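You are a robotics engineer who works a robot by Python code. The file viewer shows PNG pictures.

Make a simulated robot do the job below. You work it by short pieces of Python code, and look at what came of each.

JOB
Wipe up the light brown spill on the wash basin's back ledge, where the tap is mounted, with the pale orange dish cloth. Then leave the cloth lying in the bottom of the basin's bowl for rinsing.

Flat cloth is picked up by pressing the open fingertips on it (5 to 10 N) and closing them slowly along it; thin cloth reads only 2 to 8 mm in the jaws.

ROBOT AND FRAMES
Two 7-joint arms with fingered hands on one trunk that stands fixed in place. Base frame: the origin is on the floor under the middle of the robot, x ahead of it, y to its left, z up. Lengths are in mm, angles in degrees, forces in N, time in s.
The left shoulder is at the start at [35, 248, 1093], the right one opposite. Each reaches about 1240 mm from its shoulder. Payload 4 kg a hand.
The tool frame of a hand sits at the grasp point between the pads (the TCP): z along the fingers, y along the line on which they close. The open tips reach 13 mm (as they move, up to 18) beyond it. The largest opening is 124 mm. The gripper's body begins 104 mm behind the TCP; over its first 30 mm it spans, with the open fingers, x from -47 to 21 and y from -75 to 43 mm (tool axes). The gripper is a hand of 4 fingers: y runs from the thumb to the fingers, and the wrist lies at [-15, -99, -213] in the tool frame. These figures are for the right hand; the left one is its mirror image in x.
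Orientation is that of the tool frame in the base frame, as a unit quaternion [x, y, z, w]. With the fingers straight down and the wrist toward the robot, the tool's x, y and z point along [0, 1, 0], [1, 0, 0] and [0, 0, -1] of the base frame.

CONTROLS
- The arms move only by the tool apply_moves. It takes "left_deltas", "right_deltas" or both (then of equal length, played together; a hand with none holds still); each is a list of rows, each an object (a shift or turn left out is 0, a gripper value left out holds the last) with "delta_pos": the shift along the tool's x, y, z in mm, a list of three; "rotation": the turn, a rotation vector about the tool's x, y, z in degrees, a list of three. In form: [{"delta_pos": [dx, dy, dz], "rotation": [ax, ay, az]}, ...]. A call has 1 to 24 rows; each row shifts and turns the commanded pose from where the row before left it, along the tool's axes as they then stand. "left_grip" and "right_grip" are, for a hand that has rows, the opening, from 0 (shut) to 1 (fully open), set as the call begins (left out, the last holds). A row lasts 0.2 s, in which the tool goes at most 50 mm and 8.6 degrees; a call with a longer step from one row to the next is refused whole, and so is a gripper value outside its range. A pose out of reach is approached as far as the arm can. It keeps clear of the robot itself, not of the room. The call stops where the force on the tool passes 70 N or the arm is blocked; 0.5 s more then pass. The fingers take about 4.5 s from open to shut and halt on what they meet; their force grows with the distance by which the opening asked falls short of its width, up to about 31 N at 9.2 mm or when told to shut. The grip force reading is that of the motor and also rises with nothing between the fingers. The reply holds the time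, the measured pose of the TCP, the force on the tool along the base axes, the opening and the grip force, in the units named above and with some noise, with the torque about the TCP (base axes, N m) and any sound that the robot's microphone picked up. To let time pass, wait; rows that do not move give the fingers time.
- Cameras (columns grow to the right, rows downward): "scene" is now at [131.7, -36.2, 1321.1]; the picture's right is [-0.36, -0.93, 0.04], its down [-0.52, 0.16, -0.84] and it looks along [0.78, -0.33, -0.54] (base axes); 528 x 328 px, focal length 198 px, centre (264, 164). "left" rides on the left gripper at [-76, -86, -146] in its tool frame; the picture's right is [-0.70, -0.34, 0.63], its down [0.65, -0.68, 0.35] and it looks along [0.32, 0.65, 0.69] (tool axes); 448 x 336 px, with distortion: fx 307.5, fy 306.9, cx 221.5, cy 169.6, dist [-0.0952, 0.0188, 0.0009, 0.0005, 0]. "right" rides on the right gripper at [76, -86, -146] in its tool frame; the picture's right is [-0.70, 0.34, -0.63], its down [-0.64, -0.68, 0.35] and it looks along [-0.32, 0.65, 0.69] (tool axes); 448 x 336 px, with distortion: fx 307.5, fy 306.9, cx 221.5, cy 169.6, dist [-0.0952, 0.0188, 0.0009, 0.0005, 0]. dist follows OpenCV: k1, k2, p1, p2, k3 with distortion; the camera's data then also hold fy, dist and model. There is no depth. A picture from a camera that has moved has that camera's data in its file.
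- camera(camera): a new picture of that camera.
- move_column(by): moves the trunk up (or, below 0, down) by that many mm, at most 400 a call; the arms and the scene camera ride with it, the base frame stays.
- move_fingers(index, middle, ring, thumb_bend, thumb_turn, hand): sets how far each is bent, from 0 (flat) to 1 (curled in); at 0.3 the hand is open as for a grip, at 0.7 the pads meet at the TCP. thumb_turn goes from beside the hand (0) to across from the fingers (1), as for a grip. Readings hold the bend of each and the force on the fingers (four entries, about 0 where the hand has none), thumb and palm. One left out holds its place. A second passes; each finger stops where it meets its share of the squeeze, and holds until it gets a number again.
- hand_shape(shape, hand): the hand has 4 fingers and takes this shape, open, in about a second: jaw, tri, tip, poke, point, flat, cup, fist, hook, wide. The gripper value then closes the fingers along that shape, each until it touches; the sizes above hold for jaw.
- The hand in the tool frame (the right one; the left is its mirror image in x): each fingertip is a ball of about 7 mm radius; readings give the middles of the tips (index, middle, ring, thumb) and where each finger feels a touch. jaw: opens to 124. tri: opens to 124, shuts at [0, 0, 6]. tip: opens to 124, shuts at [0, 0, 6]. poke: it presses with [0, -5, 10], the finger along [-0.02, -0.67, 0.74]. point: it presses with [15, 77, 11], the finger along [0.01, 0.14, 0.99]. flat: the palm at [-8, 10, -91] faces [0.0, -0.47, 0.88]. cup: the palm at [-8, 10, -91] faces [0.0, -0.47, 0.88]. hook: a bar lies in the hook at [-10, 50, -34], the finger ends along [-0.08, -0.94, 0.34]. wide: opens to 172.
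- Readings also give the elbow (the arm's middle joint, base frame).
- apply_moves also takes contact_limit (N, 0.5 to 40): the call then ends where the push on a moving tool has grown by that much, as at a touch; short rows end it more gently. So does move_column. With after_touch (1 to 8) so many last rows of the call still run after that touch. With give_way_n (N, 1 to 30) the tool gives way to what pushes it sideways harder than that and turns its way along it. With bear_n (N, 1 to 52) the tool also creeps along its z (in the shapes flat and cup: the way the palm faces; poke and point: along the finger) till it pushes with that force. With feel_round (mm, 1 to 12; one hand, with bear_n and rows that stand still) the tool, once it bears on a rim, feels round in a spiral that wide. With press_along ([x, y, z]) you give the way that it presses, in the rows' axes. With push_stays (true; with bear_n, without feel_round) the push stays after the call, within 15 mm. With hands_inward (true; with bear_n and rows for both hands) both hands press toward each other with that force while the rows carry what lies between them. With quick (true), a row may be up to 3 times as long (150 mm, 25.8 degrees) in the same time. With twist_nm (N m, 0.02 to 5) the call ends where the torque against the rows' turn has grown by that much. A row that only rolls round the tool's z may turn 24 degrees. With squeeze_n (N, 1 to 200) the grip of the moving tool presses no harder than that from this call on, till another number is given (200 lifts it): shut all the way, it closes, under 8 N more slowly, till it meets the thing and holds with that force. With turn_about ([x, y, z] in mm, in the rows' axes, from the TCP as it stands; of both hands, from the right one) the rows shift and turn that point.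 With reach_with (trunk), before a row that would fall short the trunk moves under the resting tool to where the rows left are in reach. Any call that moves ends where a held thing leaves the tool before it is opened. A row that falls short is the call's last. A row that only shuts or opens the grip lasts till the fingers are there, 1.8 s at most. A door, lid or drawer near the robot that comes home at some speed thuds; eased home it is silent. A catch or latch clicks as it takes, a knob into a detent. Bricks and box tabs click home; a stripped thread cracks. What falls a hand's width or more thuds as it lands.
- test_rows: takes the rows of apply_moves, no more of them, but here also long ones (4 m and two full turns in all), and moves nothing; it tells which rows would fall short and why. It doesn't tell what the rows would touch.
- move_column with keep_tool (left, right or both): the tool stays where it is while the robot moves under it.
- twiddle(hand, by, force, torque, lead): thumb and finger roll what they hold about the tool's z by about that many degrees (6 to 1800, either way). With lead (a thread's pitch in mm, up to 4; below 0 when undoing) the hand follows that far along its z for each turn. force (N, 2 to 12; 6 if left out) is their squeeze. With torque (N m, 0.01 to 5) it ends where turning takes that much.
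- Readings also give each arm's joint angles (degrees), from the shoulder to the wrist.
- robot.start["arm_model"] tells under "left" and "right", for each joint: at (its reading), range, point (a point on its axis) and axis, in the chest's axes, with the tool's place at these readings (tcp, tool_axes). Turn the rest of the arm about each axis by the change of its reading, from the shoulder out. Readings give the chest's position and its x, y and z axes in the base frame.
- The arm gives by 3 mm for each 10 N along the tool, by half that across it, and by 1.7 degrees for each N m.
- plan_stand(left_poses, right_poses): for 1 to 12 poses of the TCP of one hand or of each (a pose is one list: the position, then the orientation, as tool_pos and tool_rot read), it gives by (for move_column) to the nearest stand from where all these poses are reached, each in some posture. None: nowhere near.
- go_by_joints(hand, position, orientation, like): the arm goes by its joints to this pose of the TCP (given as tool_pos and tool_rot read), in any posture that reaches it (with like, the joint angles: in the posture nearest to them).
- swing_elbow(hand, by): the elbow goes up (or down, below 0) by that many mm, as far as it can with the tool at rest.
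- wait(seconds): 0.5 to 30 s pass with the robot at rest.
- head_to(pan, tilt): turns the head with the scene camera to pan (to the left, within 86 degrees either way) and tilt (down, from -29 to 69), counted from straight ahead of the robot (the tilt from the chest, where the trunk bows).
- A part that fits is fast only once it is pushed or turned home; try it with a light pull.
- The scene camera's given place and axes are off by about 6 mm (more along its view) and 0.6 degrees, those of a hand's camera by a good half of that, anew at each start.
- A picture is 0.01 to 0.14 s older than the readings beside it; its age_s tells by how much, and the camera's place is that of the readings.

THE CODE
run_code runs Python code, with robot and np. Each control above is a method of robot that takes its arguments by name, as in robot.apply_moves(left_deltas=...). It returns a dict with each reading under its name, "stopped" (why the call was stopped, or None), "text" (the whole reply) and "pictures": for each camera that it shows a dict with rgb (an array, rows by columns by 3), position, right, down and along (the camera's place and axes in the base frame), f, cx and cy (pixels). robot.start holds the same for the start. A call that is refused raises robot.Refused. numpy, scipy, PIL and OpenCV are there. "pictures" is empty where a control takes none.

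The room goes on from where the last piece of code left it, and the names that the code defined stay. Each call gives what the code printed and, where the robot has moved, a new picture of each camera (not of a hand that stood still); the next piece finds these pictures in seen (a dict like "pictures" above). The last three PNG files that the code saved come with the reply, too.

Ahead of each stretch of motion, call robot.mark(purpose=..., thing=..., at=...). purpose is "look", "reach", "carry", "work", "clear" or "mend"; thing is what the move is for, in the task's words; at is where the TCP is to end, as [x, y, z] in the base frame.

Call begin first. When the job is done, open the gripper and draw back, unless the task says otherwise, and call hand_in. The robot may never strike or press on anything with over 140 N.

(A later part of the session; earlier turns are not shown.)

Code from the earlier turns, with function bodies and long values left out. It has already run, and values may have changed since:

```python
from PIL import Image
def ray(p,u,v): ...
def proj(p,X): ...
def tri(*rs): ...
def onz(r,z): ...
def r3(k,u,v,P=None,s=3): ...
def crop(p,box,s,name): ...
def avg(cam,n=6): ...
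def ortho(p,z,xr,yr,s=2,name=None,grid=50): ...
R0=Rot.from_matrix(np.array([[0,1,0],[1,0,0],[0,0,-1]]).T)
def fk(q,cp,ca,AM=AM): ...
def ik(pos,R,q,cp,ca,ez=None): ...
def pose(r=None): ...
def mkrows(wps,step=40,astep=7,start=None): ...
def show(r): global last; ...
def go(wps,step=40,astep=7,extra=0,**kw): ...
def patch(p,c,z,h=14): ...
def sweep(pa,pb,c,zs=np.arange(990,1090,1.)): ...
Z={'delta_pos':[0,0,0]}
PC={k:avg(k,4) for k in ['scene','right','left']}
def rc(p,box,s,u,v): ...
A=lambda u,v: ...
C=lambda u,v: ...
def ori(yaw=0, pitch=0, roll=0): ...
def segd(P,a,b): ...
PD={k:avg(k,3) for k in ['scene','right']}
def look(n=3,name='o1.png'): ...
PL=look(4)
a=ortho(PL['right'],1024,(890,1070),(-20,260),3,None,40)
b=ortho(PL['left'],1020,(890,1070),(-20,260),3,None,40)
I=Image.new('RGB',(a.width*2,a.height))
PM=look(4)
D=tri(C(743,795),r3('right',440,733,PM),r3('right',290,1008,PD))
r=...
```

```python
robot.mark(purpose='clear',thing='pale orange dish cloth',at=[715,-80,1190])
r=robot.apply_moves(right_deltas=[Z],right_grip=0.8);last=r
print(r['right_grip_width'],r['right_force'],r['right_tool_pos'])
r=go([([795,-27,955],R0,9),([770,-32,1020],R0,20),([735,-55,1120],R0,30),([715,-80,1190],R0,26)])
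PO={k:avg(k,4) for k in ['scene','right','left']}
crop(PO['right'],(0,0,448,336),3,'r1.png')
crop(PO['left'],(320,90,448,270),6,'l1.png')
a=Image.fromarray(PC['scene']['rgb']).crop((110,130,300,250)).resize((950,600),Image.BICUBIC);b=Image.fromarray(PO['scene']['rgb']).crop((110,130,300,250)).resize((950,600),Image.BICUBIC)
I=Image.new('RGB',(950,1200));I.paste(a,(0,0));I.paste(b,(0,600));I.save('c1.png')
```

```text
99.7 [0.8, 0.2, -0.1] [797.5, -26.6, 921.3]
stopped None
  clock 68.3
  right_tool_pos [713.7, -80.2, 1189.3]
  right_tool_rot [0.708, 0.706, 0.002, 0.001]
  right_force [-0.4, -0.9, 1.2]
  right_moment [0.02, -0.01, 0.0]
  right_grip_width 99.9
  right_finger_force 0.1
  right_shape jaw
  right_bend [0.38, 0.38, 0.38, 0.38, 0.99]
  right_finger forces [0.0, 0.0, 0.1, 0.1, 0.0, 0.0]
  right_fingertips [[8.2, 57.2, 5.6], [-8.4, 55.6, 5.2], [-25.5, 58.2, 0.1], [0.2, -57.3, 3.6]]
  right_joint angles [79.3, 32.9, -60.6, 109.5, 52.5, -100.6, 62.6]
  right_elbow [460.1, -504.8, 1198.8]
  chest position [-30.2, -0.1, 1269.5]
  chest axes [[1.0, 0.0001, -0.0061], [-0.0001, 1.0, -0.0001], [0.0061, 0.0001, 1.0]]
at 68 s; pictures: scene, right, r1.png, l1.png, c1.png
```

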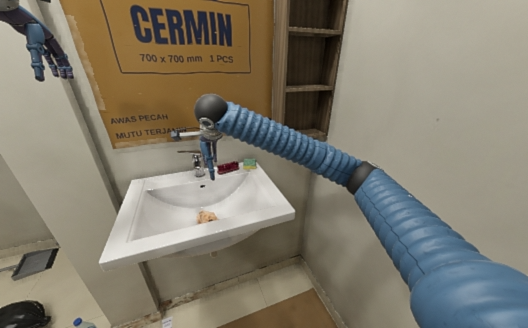

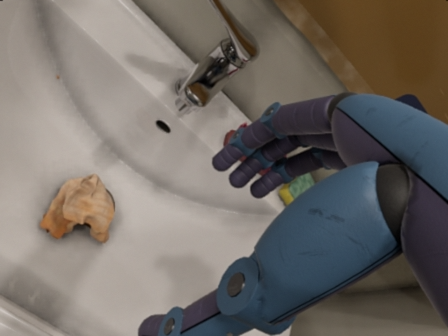

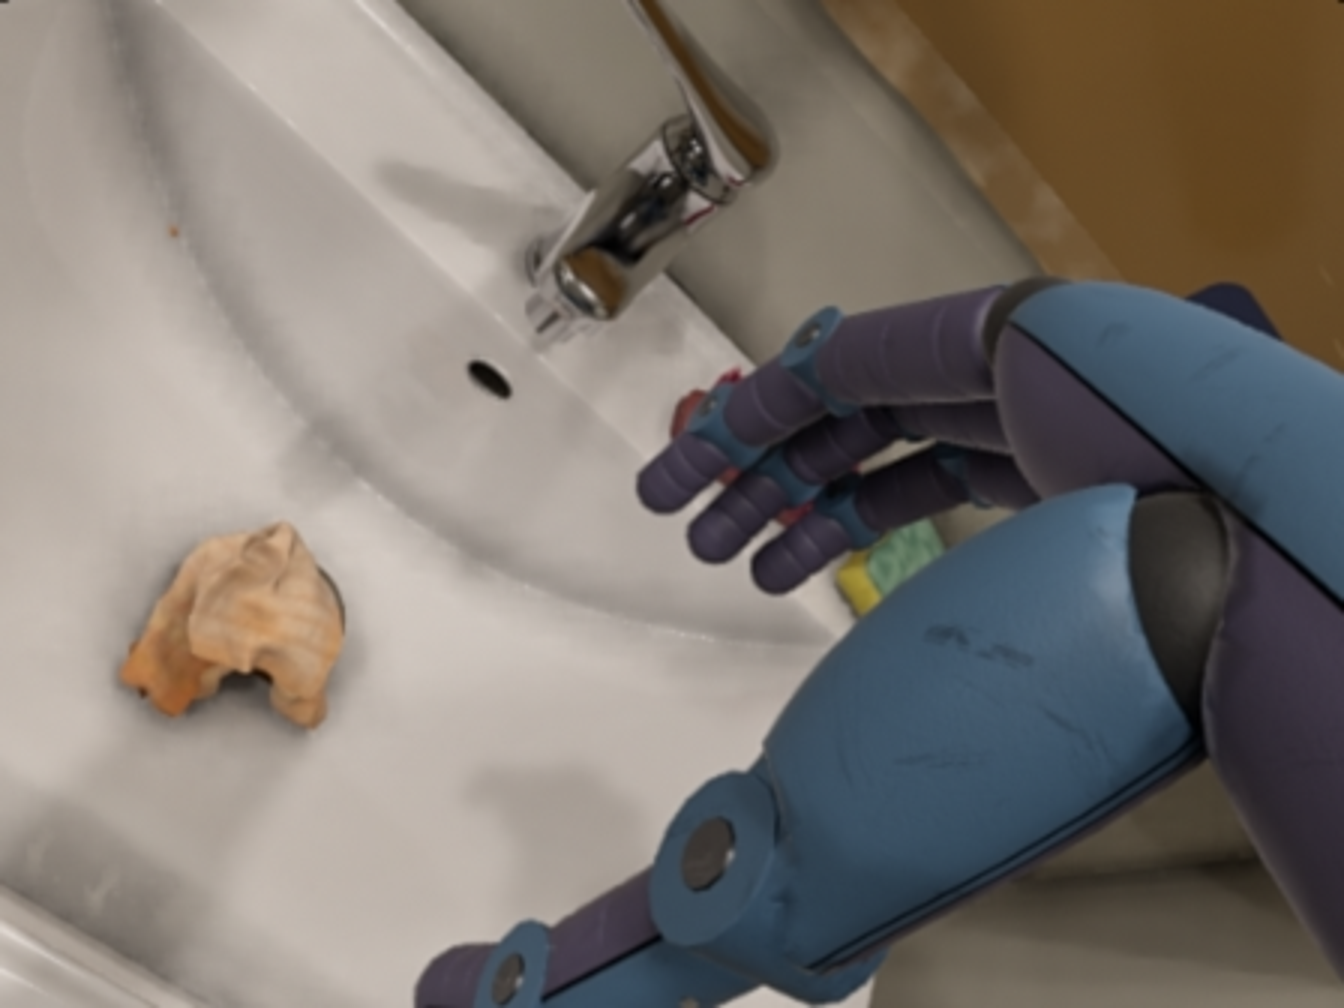

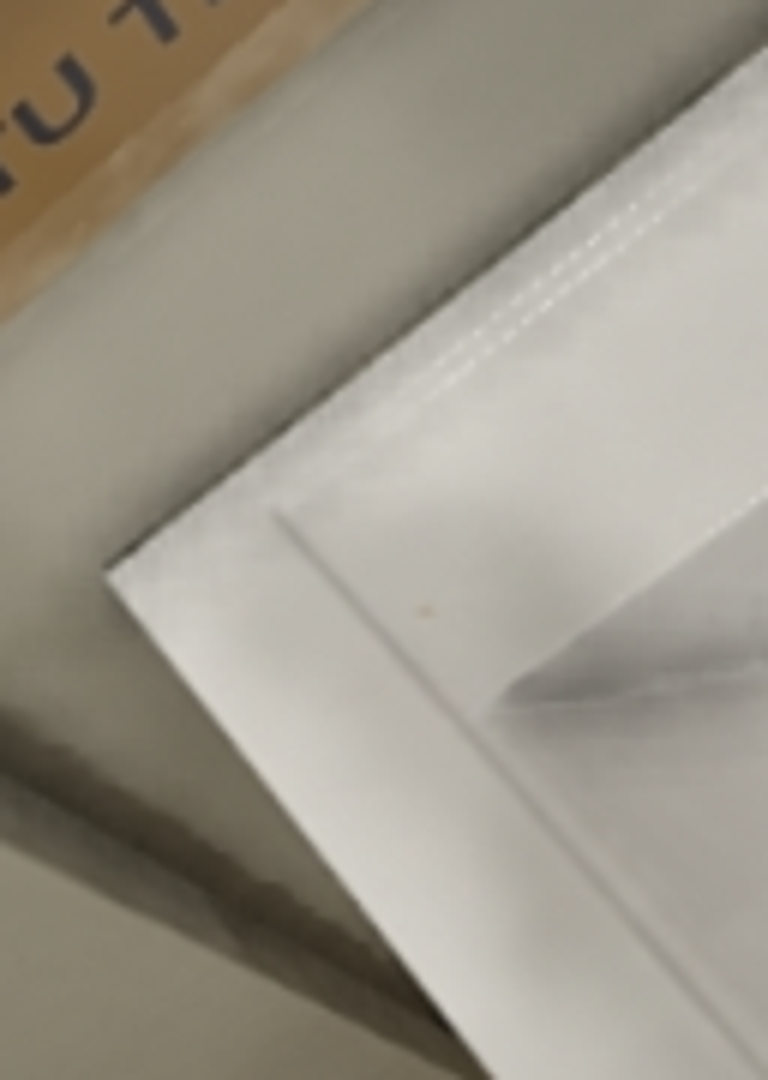

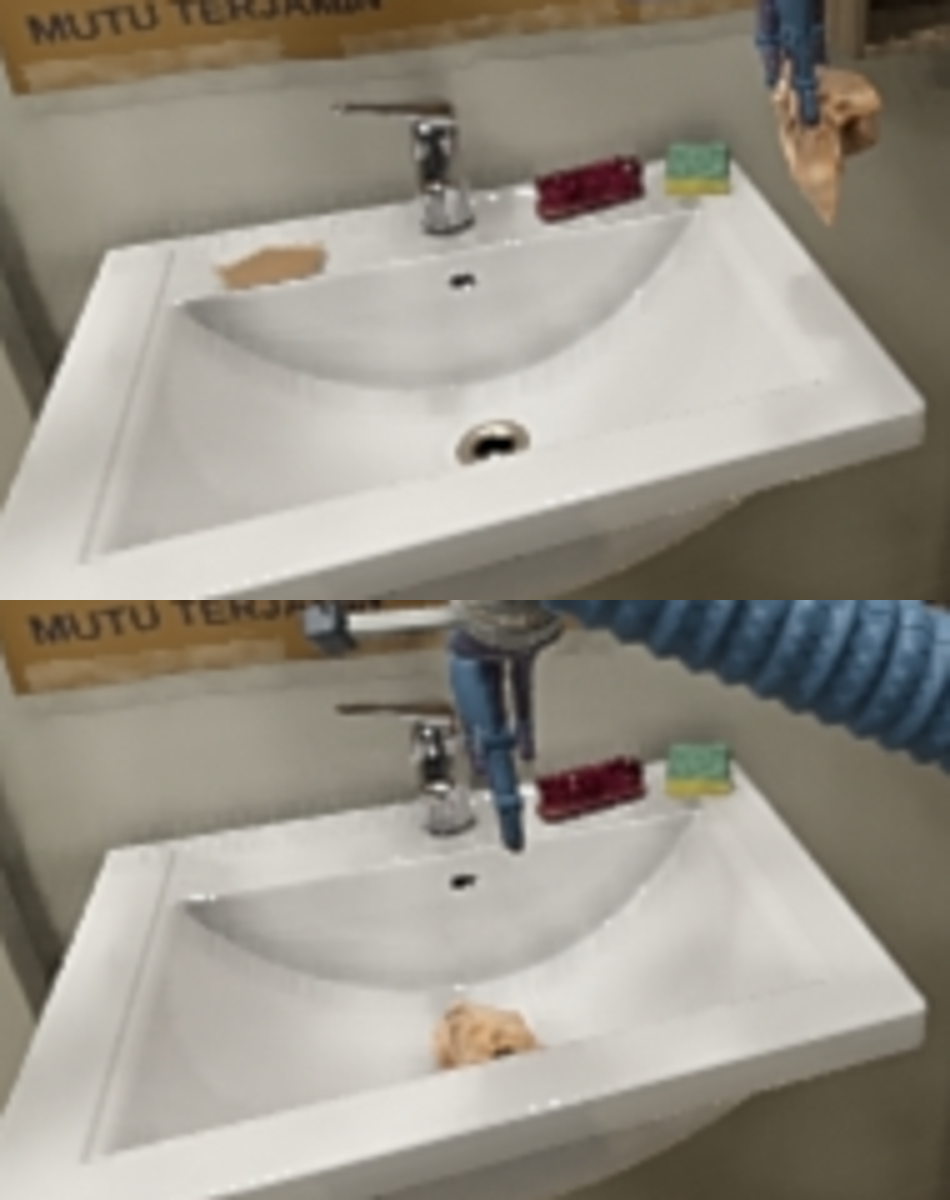

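Request:
hand_in()

```text
Handed in.
```

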